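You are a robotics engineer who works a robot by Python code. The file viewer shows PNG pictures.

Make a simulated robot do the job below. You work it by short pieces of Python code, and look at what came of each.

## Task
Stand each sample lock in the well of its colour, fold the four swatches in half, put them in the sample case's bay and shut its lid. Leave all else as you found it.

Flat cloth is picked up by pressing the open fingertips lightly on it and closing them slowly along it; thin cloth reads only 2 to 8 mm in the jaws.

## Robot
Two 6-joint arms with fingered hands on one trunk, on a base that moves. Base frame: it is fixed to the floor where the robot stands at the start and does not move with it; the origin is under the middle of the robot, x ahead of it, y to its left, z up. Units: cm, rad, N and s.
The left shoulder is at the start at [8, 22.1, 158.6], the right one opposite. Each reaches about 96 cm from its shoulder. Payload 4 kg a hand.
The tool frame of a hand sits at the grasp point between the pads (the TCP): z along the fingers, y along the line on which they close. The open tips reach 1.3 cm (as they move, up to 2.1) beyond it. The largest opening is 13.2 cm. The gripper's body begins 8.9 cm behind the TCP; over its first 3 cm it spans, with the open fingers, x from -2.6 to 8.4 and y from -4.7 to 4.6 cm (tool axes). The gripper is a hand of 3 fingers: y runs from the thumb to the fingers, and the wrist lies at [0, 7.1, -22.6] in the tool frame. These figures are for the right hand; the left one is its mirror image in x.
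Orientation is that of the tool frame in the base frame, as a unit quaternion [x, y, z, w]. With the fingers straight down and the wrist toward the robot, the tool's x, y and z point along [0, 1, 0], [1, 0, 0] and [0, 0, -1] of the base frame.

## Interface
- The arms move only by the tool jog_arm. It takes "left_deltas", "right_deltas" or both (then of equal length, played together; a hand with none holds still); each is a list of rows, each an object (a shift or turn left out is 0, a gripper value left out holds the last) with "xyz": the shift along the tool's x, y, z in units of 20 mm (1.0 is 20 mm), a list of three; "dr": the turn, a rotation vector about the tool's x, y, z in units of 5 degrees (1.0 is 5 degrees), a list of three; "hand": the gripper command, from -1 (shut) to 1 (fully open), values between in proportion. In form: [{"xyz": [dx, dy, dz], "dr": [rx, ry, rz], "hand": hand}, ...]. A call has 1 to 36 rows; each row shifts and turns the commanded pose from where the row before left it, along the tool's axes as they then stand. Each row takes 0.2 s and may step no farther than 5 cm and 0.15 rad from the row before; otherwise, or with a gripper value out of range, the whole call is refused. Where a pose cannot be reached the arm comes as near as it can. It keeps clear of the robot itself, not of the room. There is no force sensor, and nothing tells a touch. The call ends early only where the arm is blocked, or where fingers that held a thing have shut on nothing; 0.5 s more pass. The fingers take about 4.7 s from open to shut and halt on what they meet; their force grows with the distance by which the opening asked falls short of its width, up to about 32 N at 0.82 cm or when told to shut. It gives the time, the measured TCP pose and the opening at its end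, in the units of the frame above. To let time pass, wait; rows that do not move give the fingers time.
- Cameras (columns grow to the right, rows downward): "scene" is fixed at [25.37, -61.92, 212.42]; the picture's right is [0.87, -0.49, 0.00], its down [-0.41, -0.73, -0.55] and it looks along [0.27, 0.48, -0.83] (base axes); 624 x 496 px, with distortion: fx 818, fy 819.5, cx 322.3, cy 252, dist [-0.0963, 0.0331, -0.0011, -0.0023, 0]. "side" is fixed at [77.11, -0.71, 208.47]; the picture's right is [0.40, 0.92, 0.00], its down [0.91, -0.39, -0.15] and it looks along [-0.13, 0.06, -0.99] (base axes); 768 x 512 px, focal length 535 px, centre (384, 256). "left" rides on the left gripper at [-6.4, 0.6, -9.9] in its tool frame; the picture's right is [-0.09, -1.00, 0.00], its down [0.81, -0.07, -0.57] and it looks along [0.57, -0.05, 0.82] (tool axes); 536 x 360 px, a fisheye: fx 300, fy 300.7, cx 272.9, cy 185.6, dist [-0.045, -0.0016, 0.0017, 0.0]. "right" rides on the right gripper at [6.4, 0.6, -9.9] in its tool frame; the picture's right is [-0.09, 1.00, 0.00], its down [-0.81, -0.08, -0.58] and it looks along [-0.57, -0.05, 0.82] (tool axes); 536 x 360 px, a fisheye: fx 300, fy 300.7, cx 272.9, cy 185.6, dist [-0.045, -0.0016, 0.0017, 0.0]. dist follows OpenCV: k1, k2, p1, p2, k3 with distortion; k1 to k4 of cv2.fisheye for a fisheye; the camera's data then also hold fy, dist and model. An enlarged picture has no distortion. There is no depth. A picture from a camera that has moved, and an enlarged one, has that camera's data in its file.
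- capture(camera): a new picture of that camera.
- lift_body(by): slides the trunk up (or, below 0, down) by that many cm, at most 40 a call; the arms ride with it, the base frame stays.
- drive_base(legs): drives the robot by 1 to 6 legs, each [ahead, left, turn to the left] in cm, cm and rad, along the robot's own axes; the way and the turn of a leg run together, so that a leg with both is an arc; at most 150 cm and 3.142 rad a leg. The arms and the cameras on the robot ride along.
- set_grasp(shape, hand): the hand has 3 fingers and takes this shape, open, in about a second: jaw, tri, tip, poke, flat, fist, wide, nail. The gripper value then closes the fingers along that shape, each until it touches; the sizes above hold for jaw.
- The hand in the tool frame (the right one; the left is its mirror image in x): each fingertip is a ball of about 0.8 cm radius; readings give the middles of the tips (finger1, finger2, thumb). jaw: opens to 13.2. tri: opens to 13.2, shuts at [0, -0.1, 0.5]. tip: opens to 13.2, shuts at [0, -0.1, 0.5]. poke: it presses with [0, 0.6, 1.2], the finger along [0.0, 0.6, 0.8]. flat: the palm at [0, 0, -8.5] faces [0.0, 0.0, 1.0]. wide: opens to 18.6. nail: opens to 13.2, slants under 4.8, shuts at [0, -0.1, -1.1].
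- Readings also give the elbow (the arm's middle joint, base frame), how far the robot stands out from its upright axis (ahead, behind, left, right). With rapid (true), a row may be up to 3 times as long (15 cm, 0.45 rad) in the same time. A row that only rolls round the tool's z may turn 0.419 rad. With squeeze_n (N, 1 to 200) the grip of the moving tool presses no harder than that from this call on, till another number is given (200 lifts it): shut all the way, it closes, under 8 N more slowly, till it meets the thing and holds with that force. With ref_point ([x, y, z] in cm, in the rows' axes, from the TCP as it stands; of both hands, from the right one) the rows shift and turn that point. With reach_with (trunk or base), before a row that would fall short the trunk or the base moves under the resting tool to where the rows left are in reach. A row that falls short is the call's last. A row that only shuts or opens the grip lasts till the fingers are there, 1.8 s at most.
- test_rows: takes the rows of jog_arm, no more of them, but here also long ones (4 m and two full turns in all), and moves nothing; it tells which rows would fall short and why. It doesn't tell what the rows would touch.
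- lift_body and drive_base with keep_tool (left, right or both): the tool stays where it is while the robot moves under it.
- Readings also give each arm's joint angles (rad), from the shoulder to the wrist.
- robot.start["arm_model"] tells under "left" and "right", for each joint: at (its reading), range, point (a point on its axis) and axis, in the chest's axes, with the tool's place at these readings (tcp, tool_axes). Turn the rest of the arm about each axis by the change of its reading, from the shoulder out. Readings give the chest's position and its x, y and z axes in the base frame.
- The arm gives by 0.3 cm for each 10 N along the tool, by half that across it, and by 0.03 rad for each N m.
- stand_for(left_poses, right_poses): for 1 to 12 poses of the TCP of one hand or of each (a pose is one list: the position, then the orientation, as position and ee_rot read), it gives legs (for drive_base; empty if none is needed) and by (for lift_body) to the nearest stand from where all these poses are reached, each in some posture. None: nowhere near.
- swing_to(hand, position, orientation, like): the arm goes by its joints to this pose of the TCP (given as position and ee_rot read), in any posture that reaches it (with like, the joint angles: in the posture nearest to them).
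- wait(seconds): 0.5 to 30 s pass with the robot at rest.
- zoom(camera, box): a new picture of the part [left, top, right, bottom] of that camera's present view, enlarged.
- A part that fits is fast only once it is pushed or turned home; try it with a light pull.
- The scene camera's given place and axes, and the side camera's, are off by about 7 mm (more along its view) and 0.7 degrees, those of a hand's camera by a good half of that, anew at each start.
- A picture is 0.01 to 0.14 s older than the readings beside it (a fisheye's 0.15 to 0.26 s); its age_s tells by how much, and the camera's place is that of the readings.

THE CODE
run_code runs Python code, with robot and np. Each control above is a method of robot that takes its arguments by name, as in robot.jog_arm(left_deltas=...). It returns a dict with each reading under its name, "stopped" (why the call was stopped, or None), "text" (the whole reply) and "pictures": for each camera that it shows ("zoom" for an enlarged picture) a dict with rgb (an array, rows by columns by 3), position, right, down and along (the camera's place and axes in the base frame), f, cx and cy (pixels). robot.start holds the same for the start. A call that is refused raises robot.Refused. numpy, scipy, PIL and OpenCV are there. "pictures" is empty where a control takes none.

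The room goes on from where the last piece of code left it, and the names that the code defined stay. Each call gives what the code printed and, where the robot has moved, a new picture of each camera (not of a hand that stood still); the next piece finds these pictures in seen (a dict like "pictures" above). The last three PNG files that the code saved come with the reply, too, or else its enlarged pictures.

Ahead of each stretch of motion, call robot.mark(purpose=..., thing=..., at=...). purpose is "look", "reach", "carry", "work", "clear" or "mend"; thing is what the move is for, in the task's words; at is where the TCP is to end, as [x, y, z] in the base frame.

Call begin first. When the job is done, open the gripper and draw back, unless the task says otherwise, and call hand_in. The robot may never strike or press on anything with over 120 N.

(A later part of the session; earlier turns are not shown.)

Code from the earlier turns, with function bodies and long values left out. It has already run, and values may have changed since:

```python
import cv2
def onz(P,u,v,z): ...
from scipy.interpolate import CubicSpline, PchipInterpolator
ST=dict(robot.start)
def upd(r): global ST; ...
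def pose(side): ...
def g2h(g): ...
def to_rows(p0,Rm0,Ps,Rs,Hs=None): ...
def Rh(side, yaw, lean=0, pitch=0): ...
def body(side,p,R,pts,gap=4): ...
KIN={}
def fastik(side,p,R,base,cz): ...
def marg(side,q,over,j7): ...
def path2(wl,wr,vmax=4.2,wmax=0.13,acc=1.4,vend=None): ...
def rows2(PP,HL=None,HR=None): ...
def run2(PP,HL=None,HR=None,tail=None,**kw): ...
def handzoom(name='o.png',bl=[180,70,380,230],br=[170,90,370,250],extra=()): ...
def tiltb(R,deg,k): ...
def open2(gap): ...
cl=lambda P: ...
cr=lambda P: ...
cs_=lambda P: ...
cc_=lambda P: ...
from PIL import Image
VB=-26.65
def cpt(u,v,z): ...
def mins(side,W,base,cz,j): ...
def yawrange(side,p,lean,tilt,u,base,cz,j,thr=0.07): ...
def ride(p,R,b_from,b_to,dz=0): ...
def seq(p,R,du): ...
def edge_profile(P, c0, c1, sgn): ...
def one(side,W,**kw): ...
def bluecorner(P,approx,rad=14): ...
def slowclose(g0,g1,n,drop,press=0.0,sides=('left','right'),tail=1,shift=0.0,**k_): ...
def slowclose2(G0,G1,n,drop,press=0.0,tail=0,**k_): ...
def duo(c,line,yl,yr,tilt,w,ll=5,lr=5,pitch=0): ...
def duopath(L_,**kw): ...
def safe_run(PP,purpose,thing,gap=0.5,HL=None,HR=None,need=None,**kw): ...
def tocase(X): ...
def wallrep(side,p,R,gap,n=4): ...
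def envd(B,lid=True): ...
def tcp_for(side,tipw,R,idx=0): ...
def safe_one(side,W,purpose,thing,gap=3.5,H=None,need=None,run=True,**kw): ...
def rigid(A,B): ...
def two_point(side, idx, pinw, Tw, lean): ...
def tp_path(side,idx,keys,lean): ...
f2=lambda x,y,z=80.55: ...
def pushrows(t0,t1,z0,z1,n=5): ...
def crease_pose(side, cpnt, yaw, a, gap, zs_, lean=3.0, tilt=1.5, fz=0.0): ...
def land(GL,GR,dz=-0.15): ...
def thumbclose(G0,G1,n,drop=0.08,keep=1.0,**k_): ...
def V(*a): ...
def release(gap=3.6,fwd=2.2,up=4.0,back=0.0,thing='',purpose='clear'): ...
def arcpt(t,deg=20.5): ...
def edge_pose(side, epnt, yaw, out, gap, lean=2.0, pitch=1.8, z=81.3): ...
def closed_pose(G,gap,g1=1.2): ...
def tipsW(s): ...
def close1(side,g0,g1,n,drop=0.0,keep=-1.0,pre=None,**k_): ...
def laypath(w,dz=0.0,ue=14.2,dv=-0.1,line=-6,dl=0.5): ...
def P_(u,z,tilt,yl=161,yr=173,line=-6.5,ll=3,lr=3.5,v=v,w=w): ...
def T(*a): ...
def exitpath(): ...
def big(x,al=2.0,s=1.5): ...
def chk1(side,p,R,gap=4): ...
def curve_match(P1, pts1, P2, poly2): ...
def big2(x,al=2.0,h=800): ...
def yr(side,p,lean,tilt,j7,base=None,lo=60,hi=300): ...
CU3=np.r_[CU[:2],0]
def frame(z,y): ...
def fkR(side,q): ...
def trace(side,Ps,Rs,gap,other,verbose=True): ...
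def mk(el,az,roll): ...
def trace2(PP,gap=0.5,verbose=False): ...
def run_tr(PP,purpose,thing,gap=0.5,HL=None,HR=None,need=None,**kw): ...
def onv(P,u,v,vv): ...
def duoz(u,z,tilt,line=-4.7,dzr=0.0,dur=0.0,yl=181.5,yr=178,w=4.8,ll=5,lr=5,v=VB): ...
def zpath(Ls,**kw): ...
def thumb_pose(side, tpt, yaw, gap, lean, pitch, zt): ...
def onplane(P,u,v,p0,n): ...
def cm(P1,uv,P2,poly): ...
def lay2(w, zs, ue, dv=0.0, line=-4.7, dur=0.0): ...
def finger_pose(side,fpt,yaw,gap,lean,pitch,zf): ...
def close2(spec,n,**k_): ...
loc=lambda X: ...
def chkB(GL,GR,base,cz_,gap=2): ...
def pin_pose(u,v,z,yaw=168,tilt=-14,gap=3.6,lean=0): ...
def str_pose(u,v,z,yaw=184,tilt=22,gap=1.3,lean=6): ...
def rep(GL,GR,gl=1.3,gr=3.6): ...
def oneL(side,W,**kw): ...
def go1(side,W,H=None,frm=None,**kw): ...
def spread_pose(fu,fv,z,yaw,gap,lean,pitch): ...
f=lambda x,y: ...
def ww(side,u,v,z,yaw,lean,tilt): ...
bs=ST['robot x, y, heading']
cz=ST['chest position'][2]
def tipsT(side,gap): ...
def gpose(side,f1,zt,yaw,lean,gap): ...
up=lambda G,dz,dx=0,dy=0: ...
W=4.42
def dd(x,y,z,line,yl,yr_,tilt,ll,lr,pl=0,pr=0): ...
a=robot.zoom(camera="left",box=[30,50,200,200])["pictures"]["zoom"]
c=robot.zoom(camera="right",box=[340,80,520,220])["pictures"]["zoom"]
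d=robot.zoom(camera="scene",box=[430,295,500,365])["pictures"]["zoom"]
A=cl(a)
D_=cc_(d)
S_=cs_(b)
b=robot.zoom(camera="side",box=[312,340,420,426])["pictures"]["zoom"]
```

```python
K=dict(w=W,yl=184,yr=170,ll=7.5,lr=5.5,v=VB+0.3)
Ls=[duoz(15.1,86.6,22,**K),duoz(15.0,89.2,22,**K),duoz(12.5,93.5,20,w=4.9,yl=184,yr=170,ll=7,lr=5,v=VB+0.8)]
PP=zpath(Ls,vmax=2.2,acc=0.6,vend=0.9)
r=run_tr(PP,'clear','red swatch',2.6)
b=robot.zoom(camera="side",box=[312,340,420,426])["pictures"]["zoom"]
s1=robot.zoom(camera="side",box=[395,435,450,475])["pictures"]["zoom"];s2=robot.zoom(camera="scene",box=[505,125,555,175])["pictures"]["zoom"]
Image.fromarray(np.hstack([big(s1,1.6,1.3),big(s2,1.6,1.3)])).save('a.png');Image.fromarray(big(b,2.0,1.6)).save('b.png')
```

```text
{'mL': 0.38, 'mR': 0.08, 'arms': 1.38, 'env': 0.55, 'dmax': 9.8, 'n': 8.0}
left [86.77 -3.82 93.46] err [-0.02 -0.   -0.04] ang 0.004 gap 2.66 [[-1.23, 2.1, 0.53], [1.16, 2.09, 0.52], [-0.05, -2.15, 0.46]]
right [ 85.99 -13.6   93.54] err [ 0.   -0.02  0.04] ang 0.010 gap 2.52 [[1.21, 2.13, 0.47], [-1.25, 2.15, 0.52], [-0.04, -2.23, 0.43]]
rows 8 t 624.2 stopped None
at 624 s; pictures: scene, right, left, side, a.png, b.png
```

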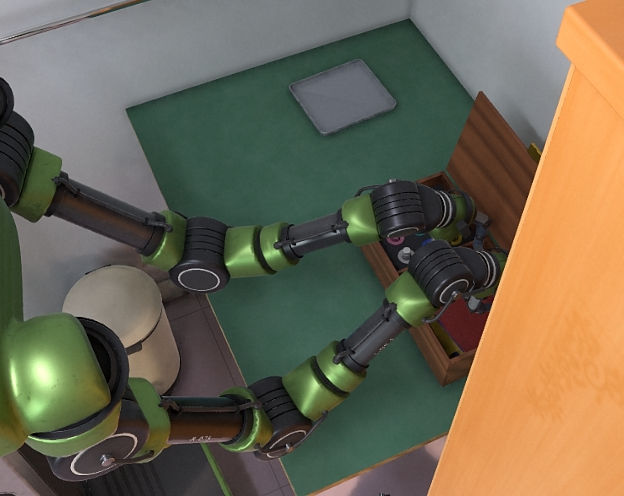

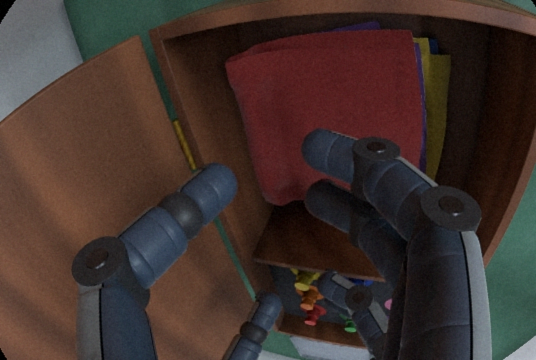

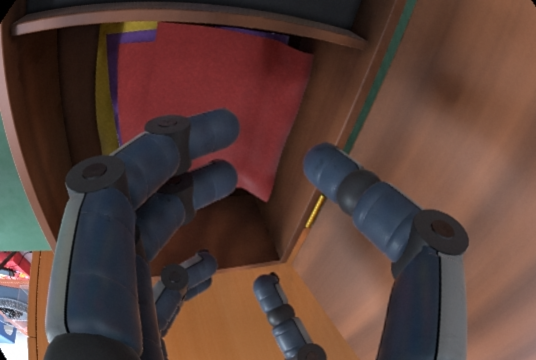

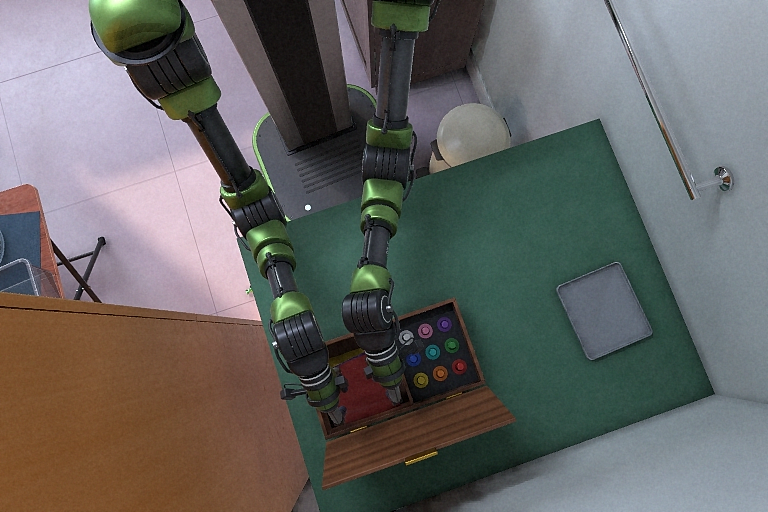

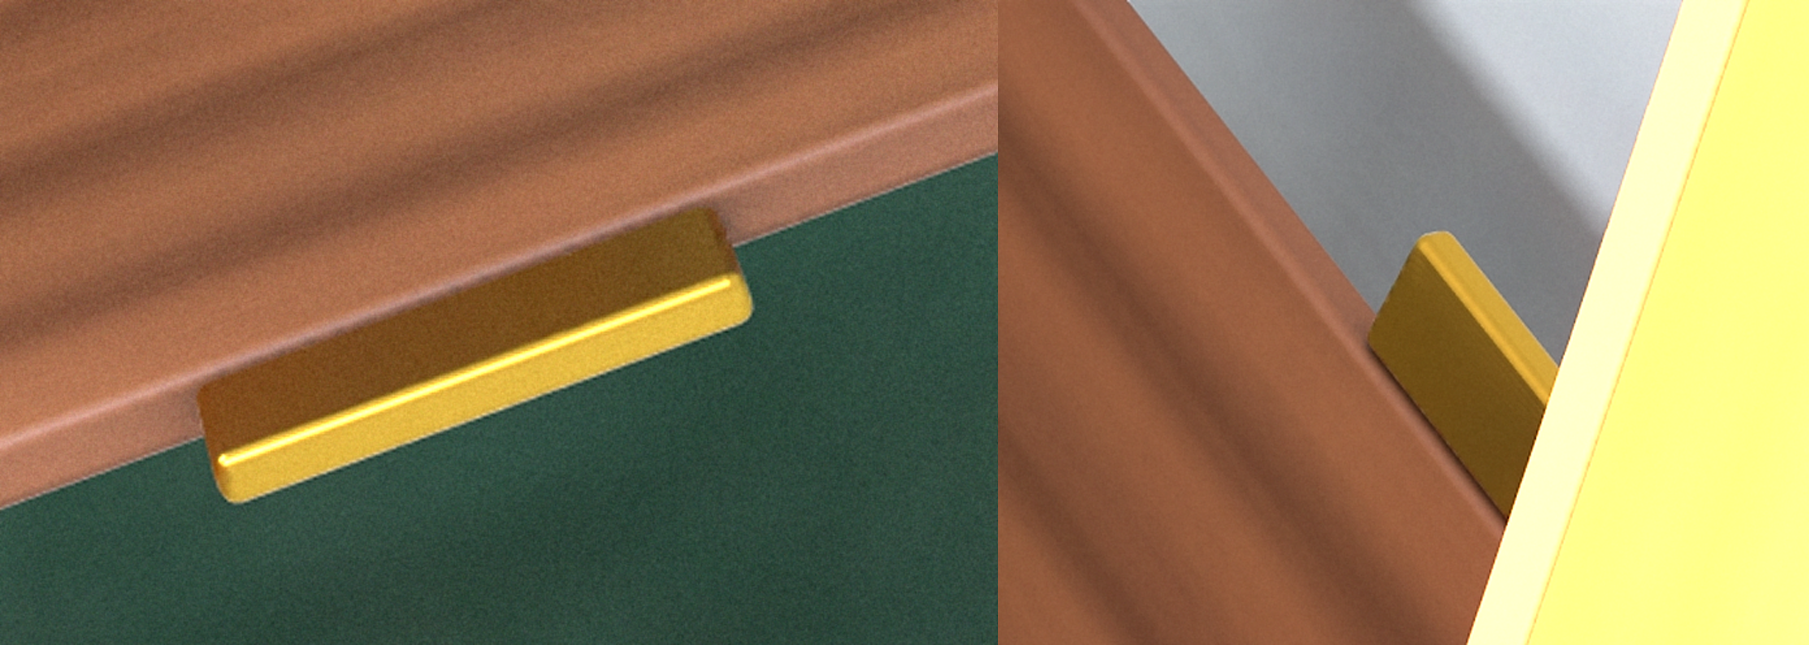

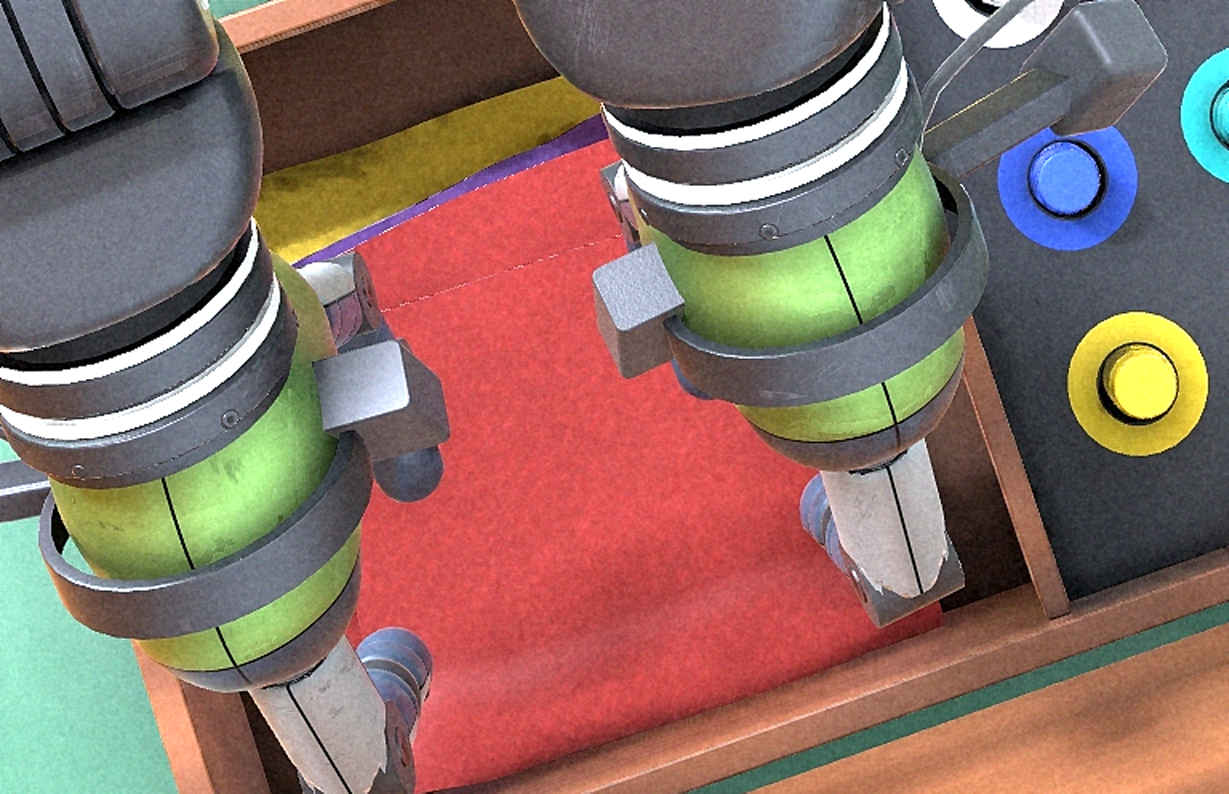

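```python
SL=cl(seen['left']);SR=cr(seen['right'])
print('red crease R',T((SR,225,63),(SL,268,202)),'red crease L',T((SL,314,55),(SR,272,206)))
A=cs_(s1);B_=cc_(s2);k=1.3
print('tab base L',T((A,710/k,208/k),(B_,(1367-998)/k,343/k)),'tip inner L',T((A,735/k,277/k),(B_,(1419-998)/k,243/k)),'tip outer L',T((A,752/k,315/k),(B_,(1449-998)/k,231/k)))
zt=T((A,735/k,277/k),(B_,(1419-998)/k,243/k))[0][2]
for n,p,z in [('tip inner R',(220,460),zt),('tip outer R',(235,503),zt-0.15),('base R',(200,385),108.8),('lid inner edge',(100,412),108.8),('lid outer edge',(100,474),108.6),('lid inner edge',(900,118),108.8),('lid outer edge',(900,186),108.6)]: print(n,tocase(onz(A,p[0]/k,p[1]/k,z)))
h1=robot.zoom(camera="right",box=[110,10,230,190])["pictures"]["zoom"];h2=robot.zoom(camera="left",box=[260,160,380,280])["pictures"]["zoom"]
Image.fromarray(np.hstack([cv2.resize(cv2.convertScaleAbs(x['rgb'],alpha=2.0),None,fx=1.8,fy=1.8) for x in (h1,h2)])).save('a.png')
h3=robot.zoom(camera="side",box=[315,415,375,495])["pictures"]["zoom"];h4=robot.zoom(camera="side",box=[460,370,525,435])["pictures"]["zoom"]
Image.fromarray(np.hstack([big(h3,1.8,1.3),big(h4,1.8,1.3)])).save('b.png')
```

```text
red crease R (array([ 18.49, -33.05,  84.7 ]), ([0.02, 0.02],)) red crease L (array([ 18.4 , -19.16,  83.88]), ([0.2, 0.2],))
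tab base L (array([ 24.66, -15.56, 108.83]), ([0.03, 0.03],)) tip inner L (array([ 25.  , -15.59, 110.66]), ([0.04, 0.04],)) tip outer L (array([ 25.45, -15.56, 110.66]), ([0.01, 0.01],))
tip inner R [ 25.05 -21.39 110.66]
tip outer R [ 25.54 -21.39 110.51]
base R [ 24.67 -21.4  108.8 ]
lid inner edge [ 24.59 -22.51 108.8 ]
lid outer edge [ 25.24 -22.73 108.6 ]
lid inner edge [ 24.47 -13.32 108.8 ]
lid outer edge [ 25.18 -13.54 108.6 ]
at 624 s; pictures: a.png, b.png
```

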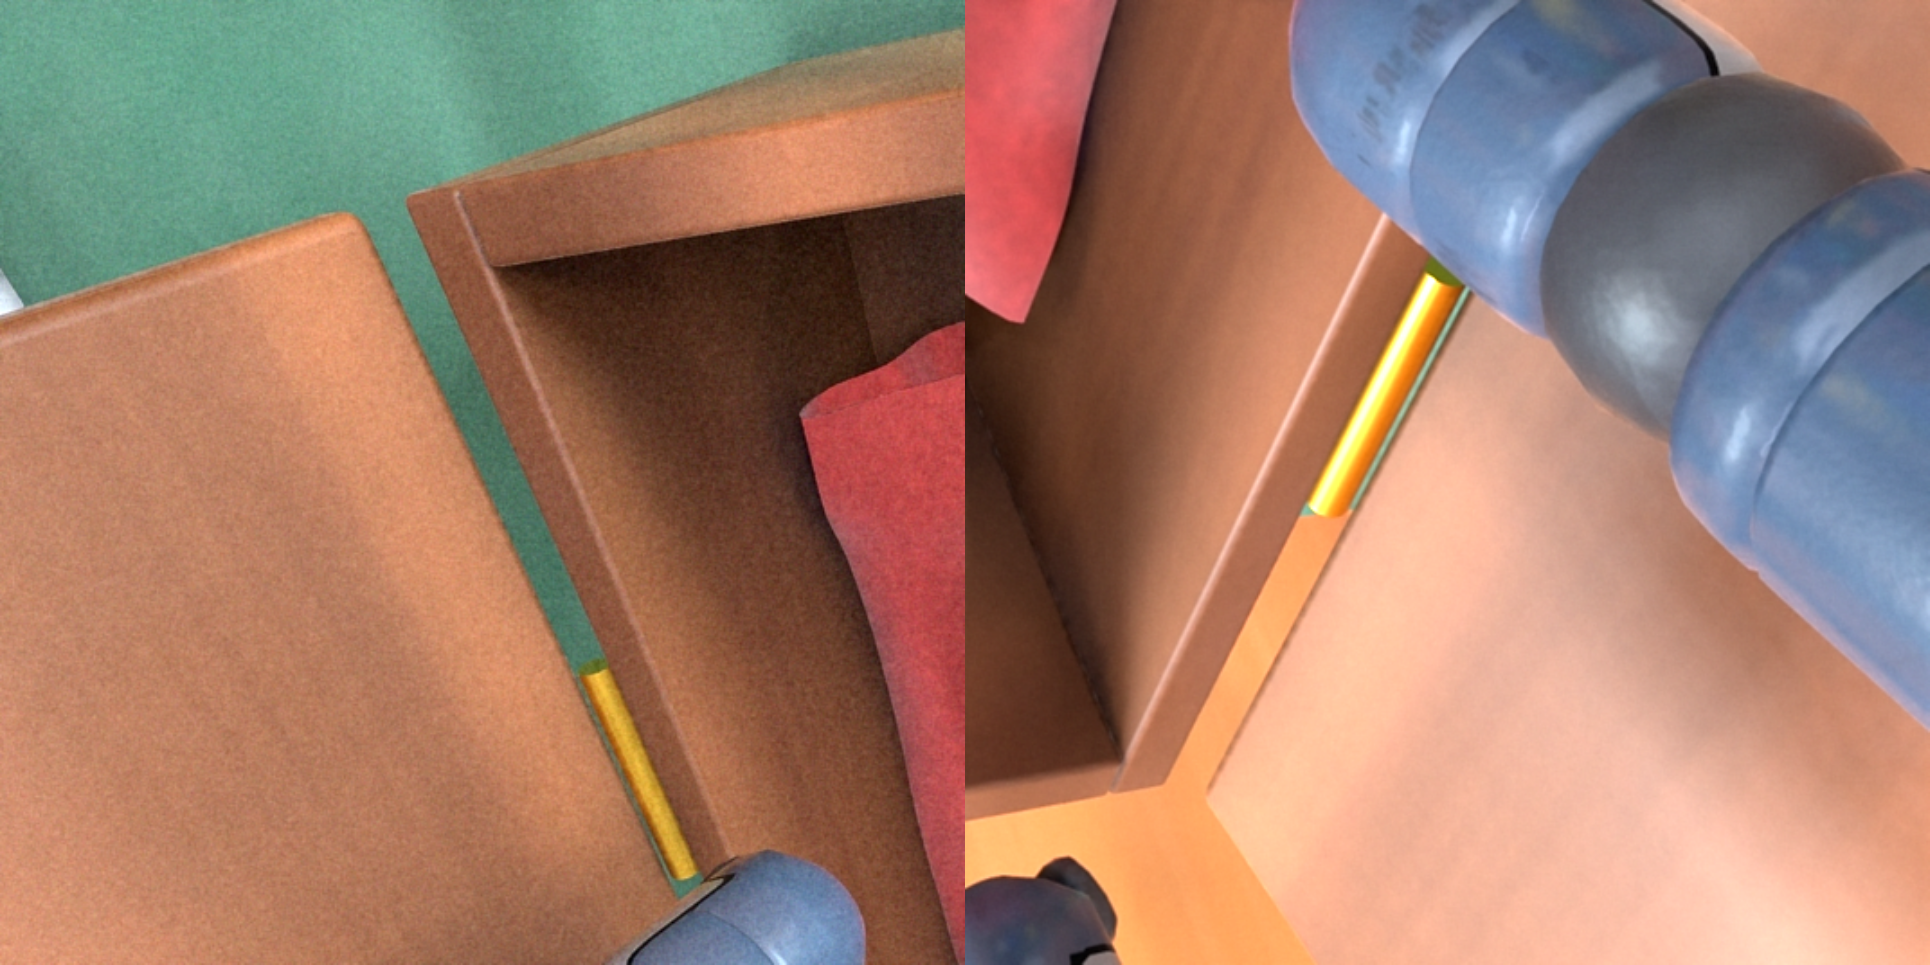

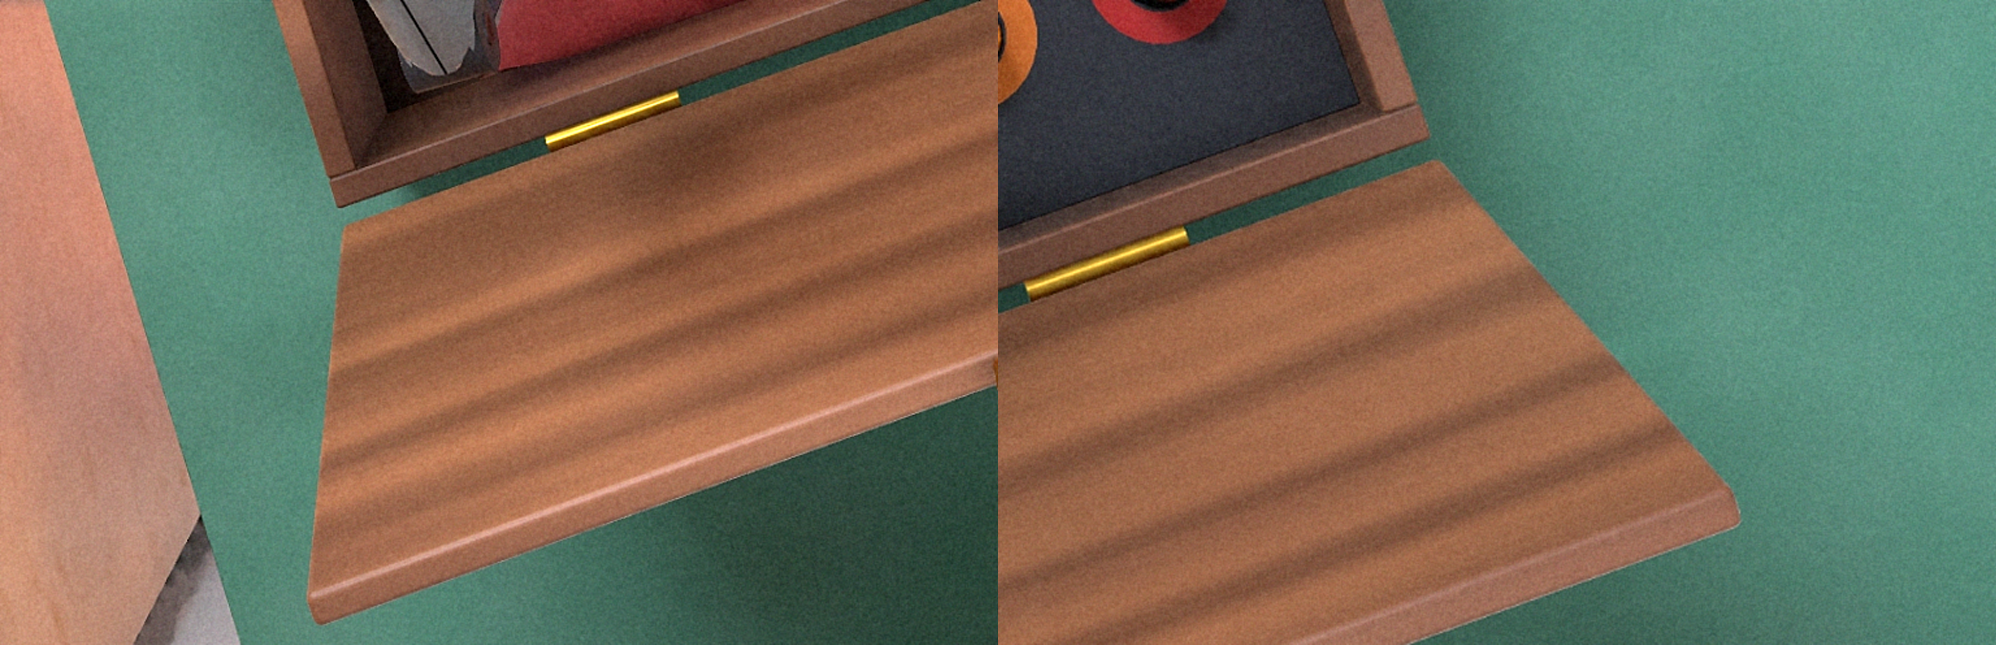

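```python
H1=cr(h1);H2=cl(h2);H3=cs_(h3)
print('hinge a',T((H1,593/1.8,667/1.8),(H2,(1327-965)/1.8,510/1.8),(H3,546/1.3,143/1.3)))
print('hinge b',T((H1,686/1.8,875/1.8),(H2,(1445-965)/1.8,272/1.8),(H3,679/1.3,99/1.3)))
print('case corner',T((H1,409/1.8,200/1.8),(H2,(1167-965)/1.8,781/1.8),(H3,340/1.3,207/1.3)))
print('lid corner',T((H1,358/1.8,222/1.8),(H2,(1210-965)/1.8,795/1.8),(H3,344/1.3,227/1.3)))
for s in ('left','right'): print(s,KIN[s]['lo'].round(2),KIN[s]['hi'].round(2))
```

```text
hinge a (array([ 20.11, -31.33,  89.25]), ([0.02, 0.08, 0.09],))
hinge b (array([ 20.13, -27.68,  89.21]), ([0.04, 0.1, 0.1],))
case corner (array([ 19.95, -36.92,  89.09]), ([0.05, 0.07, 0.11],))
lid corner (array([ 20.41, -36.88,  89.44]), ([0.02, 0.07, 0.08],))
left [-1.87 -1.15  0.    0.03 -2.86 -2.01 -3.  ] [1.87 2.16 0.   2.57 2.86 2.01 3.  ]
right [-1.87 -1.15  0.    0.03 -2.86 -2.01 -3.  ] [1.87 2.16 0.   2.57 2.86 2.01 3.  ]
at 624 s; pictures: none, as the robot has not moved
```

```python
HU,HZ,VT=20.12,89.23,-18.5
def lidpt(phi,s,n):
    a=np.radians(phi);return cpt(HU-s*np.sin(a)+n*np.cos(a),VT,HZ+s*np.cos(a)+n*np.sin(a))
def lidpose(phi,t0=3,t1=60,side='right',lean=0,ds=0,dn=0):
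    f=(phi+12.2)/102.2;t=t0+(t1-t0)*f;s=20.95+(20.65-20.95)*f
    R=tiltb(Rh(side,175.3,lean),t,CU3);return lidpt(phi,s+ds,0.53+dn)-R@np.array([0,0,0.45]),R
print(tocase(lidpose(-12.2)[0]),tocase(lidpose(90)[0]))
for side in ('right','left'):
  for cz_ in (124,130,136,142):
    for t0,t1 in ((3,60),(12,60),(20,60)):
        ms=[];et=[]
        for phi in np.linspace(-12.2,90,12):
            p,R=lidpose(phi,t0,t1,side);q,ov,pts=fastik(side,p,R,bs,cz_);ms.append(marg(side,q,ov,-1));et.append(envd(body(side,p,R,pts,1.3))['table'])
        p,R=lidpose(-12.2,t0,t1,side,ds=3.5);q,ov,pts=fastik(side,p,R,bs,cz_)
        print(side,cz_,t0,t1,'pre %.2f'%marg(side,q,ov,-1),np.round(ms,2),'table %.1f'%min(et))
```

```text
[ 25.04 -18.5  110.04] [ -0.92 -18.5   89.99]
right 124 3 60 pre -0.24 [-0.17  0.12  0.1   0.09  0.08  0.09  0.12  0.18  0.27  0.43  0.51  0.6 ] table 6.6
right 124 12 60 pre -0.01 [0.06 0.11 0.1  0.09 0.09 0.11 0.14 0.2  0.3  0.46 0.52 0.6 ] table 6.7
right 124 20 60 pre 0.14 [0.14 0.12 0.11 0.1  0.11 0.13 0.16 0.23 0.34 0.47 0.52 0.6 ] table 6.9
right 130 3 60 pre -0.20 [-0.14  0.14  0.12  0.12  0.12  0.14  0.19  0.27  0.4   0.57  0.64  0.75] table 7.1
right 130 12 60 pre 0.03 [0.08 0.14 0.13 0.13 0.14 0.17 0.22 0.31 0.45 0.58 0.64 0.75] table 7.1
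right 130 20 60 pre 0.16 [0.17 0.15 0.14 0.14 0.16 0.19 0.25 0.35 0.49 0.58 0.65 0.75] table 7.1
right 136 3 60 pre -0.18 [-0.14  0.16  0.15  0.15  0.17  0.2   0.27  0.38  0.56  0.7   0.79  0.93] table 7.1
right 136 12 60 pre 0.03 [0.07 0.17 0.16 0.17 0.19 0.24 0.31 0.44 0.63 0.71 0.8  0.93] table 7.1
right 136 20 60 pre 0.19 [0.21 0.19 0.19 0.2  0.23 0.28 0.36 0.5  0.66 0.71 0.8  0.93] table 7.1
right 142 3 60 pre -0.20 [-0.18  0.16  0.18  0.19  0.22  0.28  0.37  0.52  0.77  0.85  0.97  0.77] table 7.1
right 142 12 60 pre 0.01 [0.02 0.21 0.21 0.22 0.26 0.33 0.43 0.6  0.79 0.86 0.98 0.77] table 7.1
right 142 20 60 pre 0.17 [0.18 0.24 0.24 0.27 0.31 0.39 0.51 0.69 0.8  0.87 0.98 0.77] table 7.1
left 124 3 60 pre -0.52 [-0.44 -0.11  0.19  0.17  0.17  0.18  0.21  0.26  0.36  0.52  0.67  0.76] table 7.1
left 124 12 60 pre -0.29 [-0.22  0.09  0.19  0.18  0.18  0.19  0.23  0.29  0.4   0.56  0.68  0.76] table 7.1
left 124 20 60 pre -0.10 [-0.03  0.23  0.2   0.19  0.19  0.21  0.26  0.32  0.43  0.59  0.68  0.76] table 7.1
left 130 3 60 pre -0.48 [-0.42 -0.08  0.22  0.2   0.21  0.23  0.28  0.36  0.5   0.71  0.8   0.91] table 7.1
left 130 12 60 pre -0.25 [-0.2   0.11  0.23  0.22  0.23  0.26  0.31  0.4   0.55  0.74  0.8   0.91] table 7.1
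left 130 20 60 pre -0.07 [-0.02  0.26  0.24  0.24  0.26  0.29  0.35  0.45  0.59  0.74  0.81  0.91] table 7.1
left 136 3 60 pre -0.46 [-0.42 -0.09  0.24  0.24  0.26  0.3   0.37  0.48  0.67  0.86  0.95  0.91] table 7.1
left 136 12 60 pre -0.25 [-0.21  0.09  0.27  0.27  0.29  0.34  0.42  0.54  0.73  0.87  0.95  0.91] table 7.1
left 136 20 60 pre -0.07 [-0.05  0.23  0.3   0.31  0.33  0.39  0.47  0.61  0.8   0.87  0.96  0.91] table 7.1
left 142 3 60 pre -0.48 [-0.46 -0.12  0.19  0.3   0.32  0.38  0.48  0.64  0.88  1.01  0.85  0.62] table 7.1
left 142 12 60 pre -0.27 [-0.26  0.04  0.33  0.34  0.37  0.44  0.55  0.72  0.96  1.    0.84  0.62] table 7.1
left 142 20 60 pre -0.11 [-0.1   0.17  0.38  0.39  0.43  0.51  0.63  0.81  0.97  0.99  0.83  0.62] table 7.1
at 624 s; pictures: none, as the robot has not moved
```

```python
def tiltof(phi): return float(PchipInterpolator([-12.2,10,45,90],[16,20,37,62])(np.clip(phi,-12.2,90)))
def sof(phi): return float(np.interp(phi,[-12.2,15,50,90],[20.5,20.85,20.8,20.7]))
def lidpose(phi,ds=0,dn=0):
    R=tiltb(Rh('right',175.3,0),tiltof(phi),CU3);return lidpt(phi,sof(phi)+ds,0.53+dn)-R@np.array([0,0,0.45]),R
for phi in (-12.2,0,10,20,35,50,65,80,90):
    p,R=lidpose(phi);q,ov,pts=fastik('right',p,R,bs,cz);a_=np.radians(phi);o=[]
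    for t in ([0,1.4/2+0.8,0.5],[0,-1.4/2-0.9,0.41]):
        X=tocase(p+R@np.array(t));du,dz=X[0]-HU,X[2]-HZ;o.append((round(float(-du*np.sin(a_)+dz*np.cos(a_)),2),round(float(du*np.cos(a_)+dz*np.sin(a_)),2)))
    print(phi,round(tiltof(phi),1),'margin %.2f'%marg('right',q,ov,-1),'finger s,n',o[0],'thumb',o[1])
def wr(u,v,z,yaw,lean,tilt): return ww('right',u,v,z,yaw,lean,tilt)
WR=[wr(12.5,-30.3,99,170,4,20),wr(15,-26,107.5,171.5,2.5,20),wr(20,-20.5,113,174,1,19),(lidpose(-12.2,3.1)[0]-0.1*CU3,tiltb(Rh('right',175.3,0),17,CU3))]
WL=[ww('left',8,-16,97,186,6,16),ww('left',-3,-6,100,193,5,10),ww('left',-14,3,101,202,4,4),ww('left',-21,7,101,208,3,0)]
PP=path2(WL,WR,vmax=3.6,acc=1.0,vend=0.6);print(trace2(PP,2.6,True))
for i in range(len(PP[0][0])):
    q,ov,pts=fastik('left',PP[0][0][i],PP[0][1][i],bs,cz);e=envd(body('left',PP[0][0][i],PP[0][1][i],pts,13.2));print(round(float(min(e.values())),1),end=' ')
```

```text
-12.2 16.0 margin 0.14 finger s,n (19.74, -0.77) thumb (21.29, 1.92)
0 17.7 margin 0.11 finger s,n (20.15, -0.88) thumb (21.18, 2.04)
10 20.0 margin 0.09 finger s,n (20.47, -0.94) thumb (21.11, 2.1)
20 23.6 margin 0.09 finger s,n (20.7, -0.97) thumb (20.98, 2.12)
35 31.5 margin 0.10 finger s,n (20.86, -0.97) thumb (20.77, 2.13)
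50 39.6 margin 0.17 finger s,n (21.02, -0.96) thumb (20.56, 2.11)
65 47.7 margin 0.34 finger s,n (21.16, -0.92) thumb (20.33, 2.06)
80 56.1 margin 0.52 finger s,n (21.28, -0.86) thumb (20.11, 2.01)
90 62.0 margin 0.62 finger s,n (21.36, -0.82) thumb (19.98, 1.96)
[ 12.2 -20.6  93.8] [ 12.5 -30.8  94. ] [ 0.48  0.08  2.37  3.62 10.17]
[ 11.4 -19.7  94.5] [ 12.5 -30.7  95. ] [ 0.46  0.07  3.06  3.87 11.12]
[ 10.  -18.2  95.7] [ 12.5 -30.6  96.8] [ 0.43  0.07  4.18  4.76 12.72]
[  8. -16.  97.] [ 12.5 -30.3  99. ] [ 0.39  0.07  5.79  6.08 15.11]
[  5.7 -13.7  97.9] [ 12.7 -29.7 101.2] [ 0.36  0.07  7.67  7.07 17.8 ]
[  3.2 -11.4  98.7] [ 13.2 -28.8 103.2] [ 0.34  0.07  9.52  7.27 20.52]
[ 0.7 -9.2 99.3] [ 13.9 -27.7 105.1] [ 0.32  0.07 11.13  7.02 23.4 ]
[-1.8 -7.  99.8] [ 14.6 -26.5 106.8] [ 0.3   0.07 12.79  6.66 26.48]
[ -4.4  -4.8 100.2] [ 15.5 -25.3 108.4] [ 0.23  0.08 14.69  6.26 29.75]
[ -7.   -2.5 100.5] [ 16.4 -24.  110.2] [ 0.15  0.08 15.69  5.73 33.17]
[ -9.6  -0.3 100.8] [ 17.6 -22.5 111.8] [ 0.07  0.08 16.73  4.98 36.76]
[-12.3   1.8 101. ] [ 19.  -21.2 112.8] [-0.01  0.09 17.85  4.13 40.55]
[-14.8   3.5 101. ] [ 20.5 -20.2 113. ] [-0.08  0.1  18.91  3.11 44.16]
[-16.9   4.8 101. ] [ 22.  -19.6 113. ] [-0.13  0.11 19.86  2.2  47.45]
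[-18.6   5.8 101. ] [ 23.4 -19.1 112.9] [-0.18  0.12 20.71  1.86 50.24]
[-19.9   6.4 101. ] [ 24.4 -18.8 112.8] [-0.21  0.13 21.02  1.93 52.34]
[-20.7   6.8 101. ] [ 25.1 -18.6 112.7] [-0.23  0.14 21.24  1.5  53.67]
[-21.   7. 101.] [ 25.4 -18.5 112.6] [-0.23  0.14 21.34  1.24 54.21]
{'mL': np.float64(-0.23), 'mR': np.float64(0.07), 'arms': np.float64(2.37), 'env': np.float64(1.24), 'dmax': np.float64(54.21), 'n': 18}
1.9 2.8 3.3 4.6 5.9 7.6 9.2 8.6 8.1 7.8 7.5 7.3 7.2 7.2 7.2 7.2 7.2 7.2
at 624 s; pictures: none, as the robot has not moved
```

```python
WL=[ww('left',8,-16,97,186,6,20),ww('left',-2,-6,99.5,191,4,21),ww('left',-11,3,100,197,2,23),ww('left',-16,7,100,200,0,25)]
PP=path2(WL,WR,vmax=3.6,acc=1.0,vend=0.6);n=len(PP[0][0])
HL=[None]*3+[g2h(min(13.2,2.6+0.85*(i+1))) for i in range(n-3)]
t=trace2(PP,2.6);print(t)
if min(t['mL'],t['mR'])>0.04:
    rl,rr=rows2(PP,HL,None);tt=robot.test_rows(left_deltas=rl,right_deltas=rr)['text'];print(tt[:200])
    if tt.startswith('every row'):
        robot.mark(purpose='reach',thing="sample case's lid",at=[float(x) for x in WR[-1][0]])
        r=run2(PP,HL,None)
        b=robot.zoom(camera="right",box=[160,60,400,280])["pictures"]["zoom"];s=robot.zoom(camera="scene",box=[405,255,515,365])["pictures"]["zoom"]
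        Image.fromarray(np.hstack([big(b,1.6,1.6),big(s,2,1.6)])).save('a.png')
```

```text
{'mL': np.float64(-0.03), 'mR': np.float64(0.07), 'arms': np.float64(2.36), 'env': np.float64(1.24), 'dmax': np.float64(50.23), 'n': 17}
at 624 s; pictures: none, as the robot has not moved
```

```python
for cand in [(-16,7,100,200,0,25),(-16,7,96,200,0,25),(-14,8,96,205,0,25),(-14,8,96,205,0,35),(-12,9,95,205,0,20),(-16,7,96,205,0,40),(-14,8,94,208,0,10)]:
    p,R=ww('left',*cand);q,ov,pts=fastik('left',p,R,bs,cz);print(cand,q.round(2),round(float(marg('left',q,ov,-1)),2))
```

```text
(-16, 7, 100, 200, 0, 25) [-0.14  0.15  0.    2.6  -0.34 -1.67 -2.8 ] -0.03
(-16, 7, 96, 200, 0, 25) [-0.14  0.02  0.    2.56 -0.34 -1.51 -2.74] 0.01
(-14, 8, 96, 205, 0, 25) [-0.12  0.08  0.    2.5  -0.37 -1.52 -2.68] 0.07
(-14, 8, 96, 205, 0, 35) [-0.12 -0.07  0.    2.54 -0.4  -1.27 -2.58] 0.02
(-12, 9, 95, 205, 0, 20) [-0.08  0.16  0.    2.4  -0.34 -1.58 -2.72] 0.17
(-16, 7, 96, 205, 0, 40) [-0.18 -0.2   0.    2.6  -0.48 -1.14 -2.48] -0.03
(-14, 8, 94, 208, 0, 10) [-0.12  0.22  0.    2.35 -0.4  -1.78 -2.73] 0.21
at 624 s; pictures: none, as the robot has not moved
```

```python
WL=[ww('left',8.5,-15.5,97,186,6,19),ww('left',0.5,-5,99,192,4,18),ww('left',-7,5,99,199,2,16),ww('left',-11.5,11,98.5,204,0,15)]
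PP=path2(WL,WR,vmax=3.6,acc=1.0,vend=0.6);n=len(PP[0][0])
HL=[None]*3+[g2h(min(13.2,2.6+0.85*(i+1))) for i in range(n-3)]
t=trace2(PP,2.6);print(t)
if min(t['mL'],t['mR'])>0.04:
    rl,rr=rows2(PP,HL,None);tt=robot.test_rows(left_deltas=rl,right_deltas=rr)['text'];print(tt[:200])
    if tt.startswith('every row'):
        robot.mark(purpose='reach',thing="sample case's lid",at=[float(x) for x in WR[-1][0]])
        r=run2(PP,HL,None)
        b=robot.zoom(camera="right",box=[160,60,400,280])["pictures"]["zoom"];s=robot.zoom(camera="scene",box=[405,255,515,365])["pictures"]["zoom"]
        Image.fromarray(np.hstack([big(b,1.6,1.6),big(s,2,1.6)])).save('a.png')
```

```text
{'mL': np.float64(0.17), 'mR': np.float64(0.07), 'arms': np.float64(2.41), 'env': np.float64(1.24), 'dmax': np.float64(49.31), 'n': 16}
every row is in reach
left fingertips at the last pose, as now bent (base frame): [[63.3, 30.2, 97.4], [64.2, 28.0, 97.7], [67.6, 30.8, 98.6]]
right fingertips at the last pose, as now bent (base fram
left [65.55 29.99 98.52] err [ 0.05 -0.01  0.02] ang 0.002 gap 13.2 [[-1.15, 7.42, 0.44], [1.26, 7.43, 0.49], [0.06, -7.51, 0.41]]
right [ 99.92  -2.4  112.61] err [ 0.07  0.04 -0.01] ang 0.005 gap 2.52 [[1.21, 2.13, 0.47], [-1.25, 2.15, 0.52], [-0.04, -2.23, 0.43]]
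rows 16 t 628.8 stopped None
at 629 s; pictures: scene, right, left, side, a.png
```

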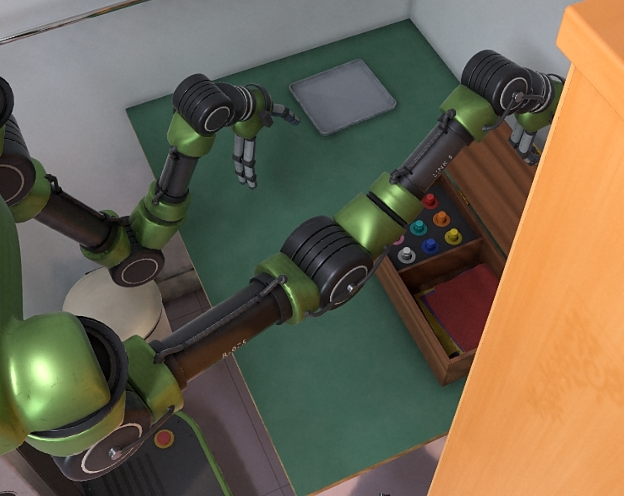

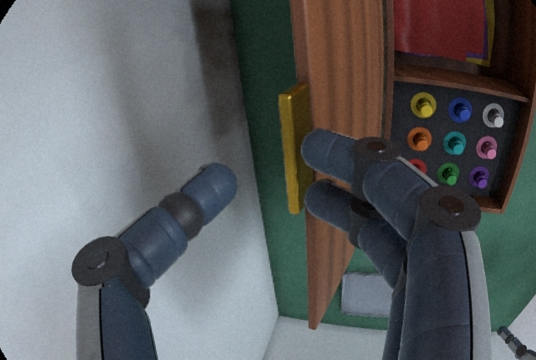

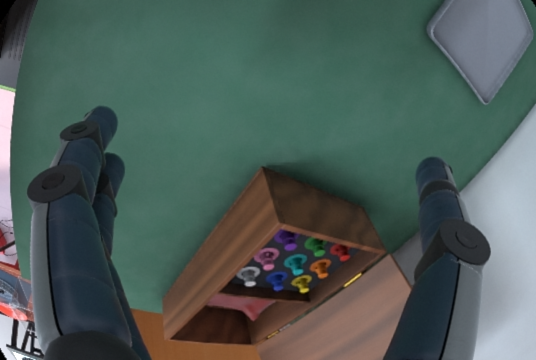

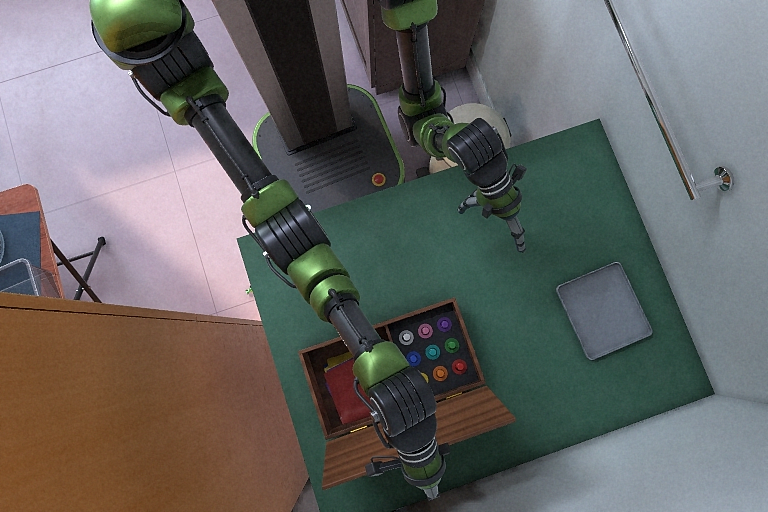

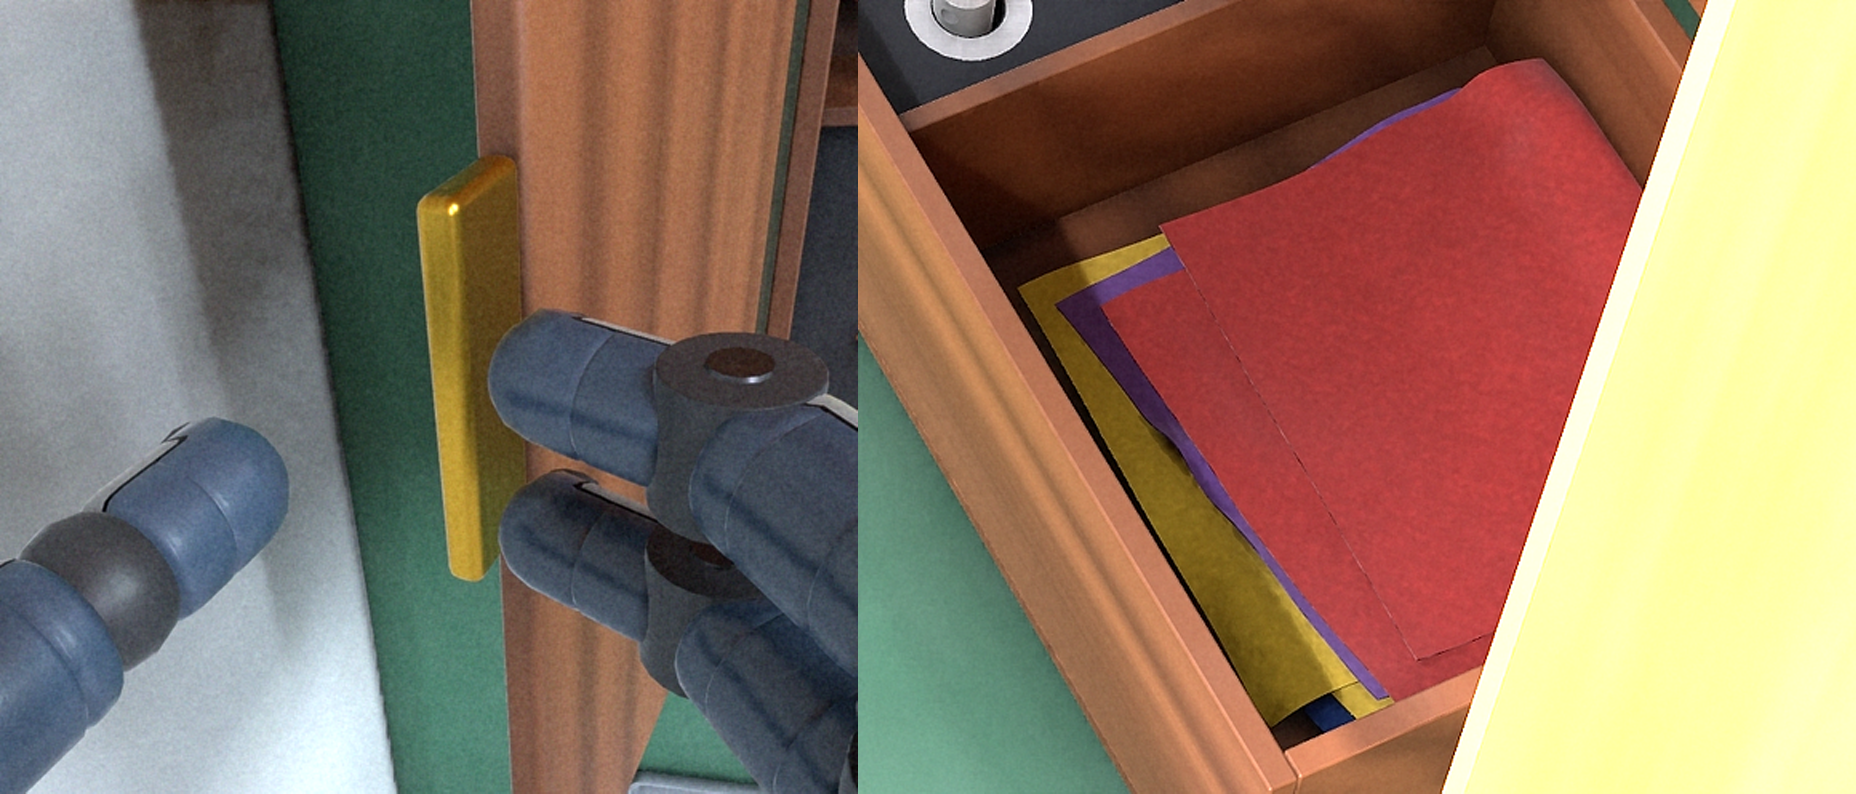

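```python
B_=cr(b);k=1.6
for n,p,z in [('tip R outer',(419,207),110.55),('tip R inner',(458,207),110.68),('tip L outer',(451,575),110.55),('tip L inner',(484,577),110.68),('base R inner',(517,163),108.85)]: print(n,tocase(onz(B_,p[0]/k,p[1]/k,z)))
print('tri tip R',T((B_,457/k,209/k),(cs_(s1),222/1.3,460/1.3)))
S_=cc_(s);print('red L corners',tocase(onz(S_,(1101-858)/k,305/k,81.4)),tocase(onz(S_,(1160-858)/k,227/k,81.5)))
c=robot.zoom(camera="right",box=[390,60,530,215])["pictures"]["zoom"];d=robot.zoom(camera="right",box=[380,0,520,90])["pictures"]["zoom"]
Image.fromarray(np.hstack([cv2.resize(cv2.convertScaleAbs(x['rgb'],alpha=1.8),None,fx=1.7,fy=1.7) for x in (c,d)])).save('a.png')
```

```text
tip R outer [ 25.52 -21.3  110.55]
tip R inner [ 24.99 -21.34 110.68]
tip L outer [ 25.51 -15.44 110.55]
tip L inner [ 24.94 -15.59 110.68]
base R inner [ 24.64 -21.33 108.85]
tri tip R (array([ 25.  , -21.36, 110.81]), ([0.02, 0.02],))
red L corners [  5.64 -20.19  81.4 ] [  8.14 -18.79  81.5 ]
at 629 s; pictures: a.png
```

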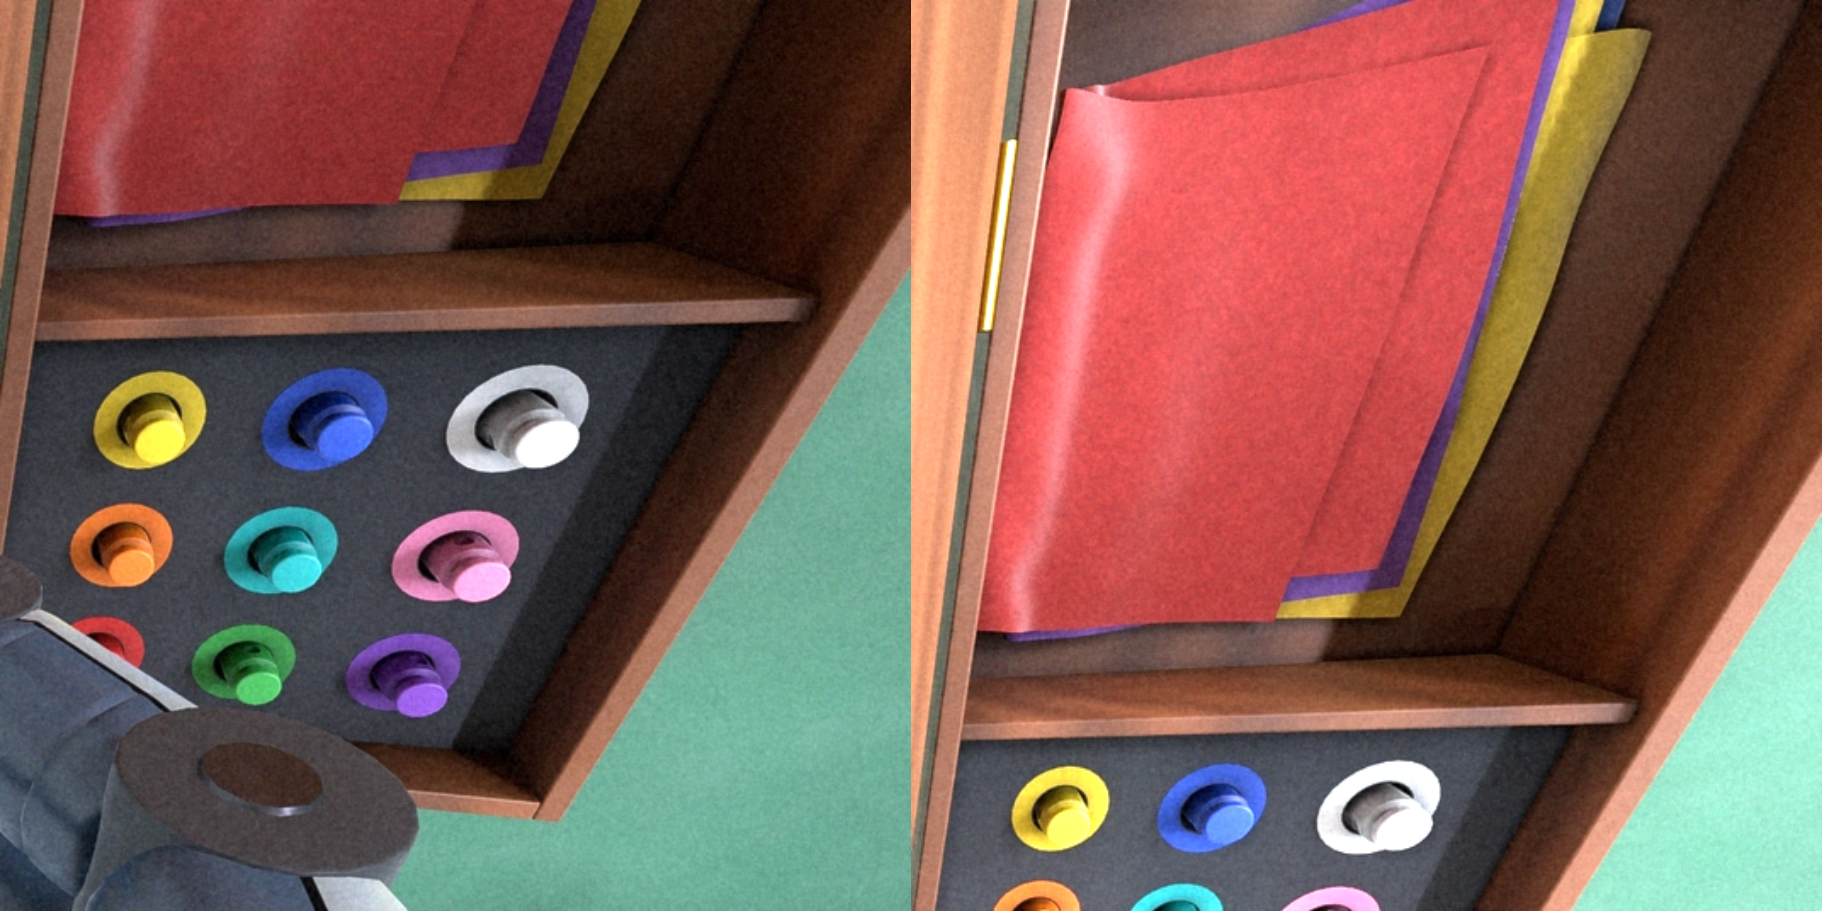

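```python
Ps,Rs=oneL('right',[lidpose(-12.2,1.5),lidpose(-12.2)],acc=0.5,vend=0.35,vmax=1.2);n=len(Ps)
Ps=Ps+[Ps[-1]];Rs=Rs+[Rs[-1]]
H=[None]*(n-2)+[g2h(2.1),g2h(1.7),g2h(1.4)]
robot.mark(purpose='reach',thing="sample case's lid",at=[float(x) for x in Ps[-1]])
r=upd(robot.jog_arm(right_deltas=to_rows(*pose('right'),Ps,Rs,H)))
print(pose('right')[0]-Ps[-1],ST['right_finger_gap'],[tocase(t) for t in tipsW('right')],r['stopped'])
b=robot.zoom(camera="right",box=[170,80,380,280])["pictures"]["zoom"];Image.fromarray(big(b,1.6,1.6)).save('a.png')
```

```text
[-0.01 -0.05  0.03] 1.39 [array([ 23.83, -19.83, 108.88]), array([ 23.73, -17.33, 108.88]), array([ 26.14, -18.58, 109.6 ])] None
at 631 s; pictures: scene, right, side, a.png
```

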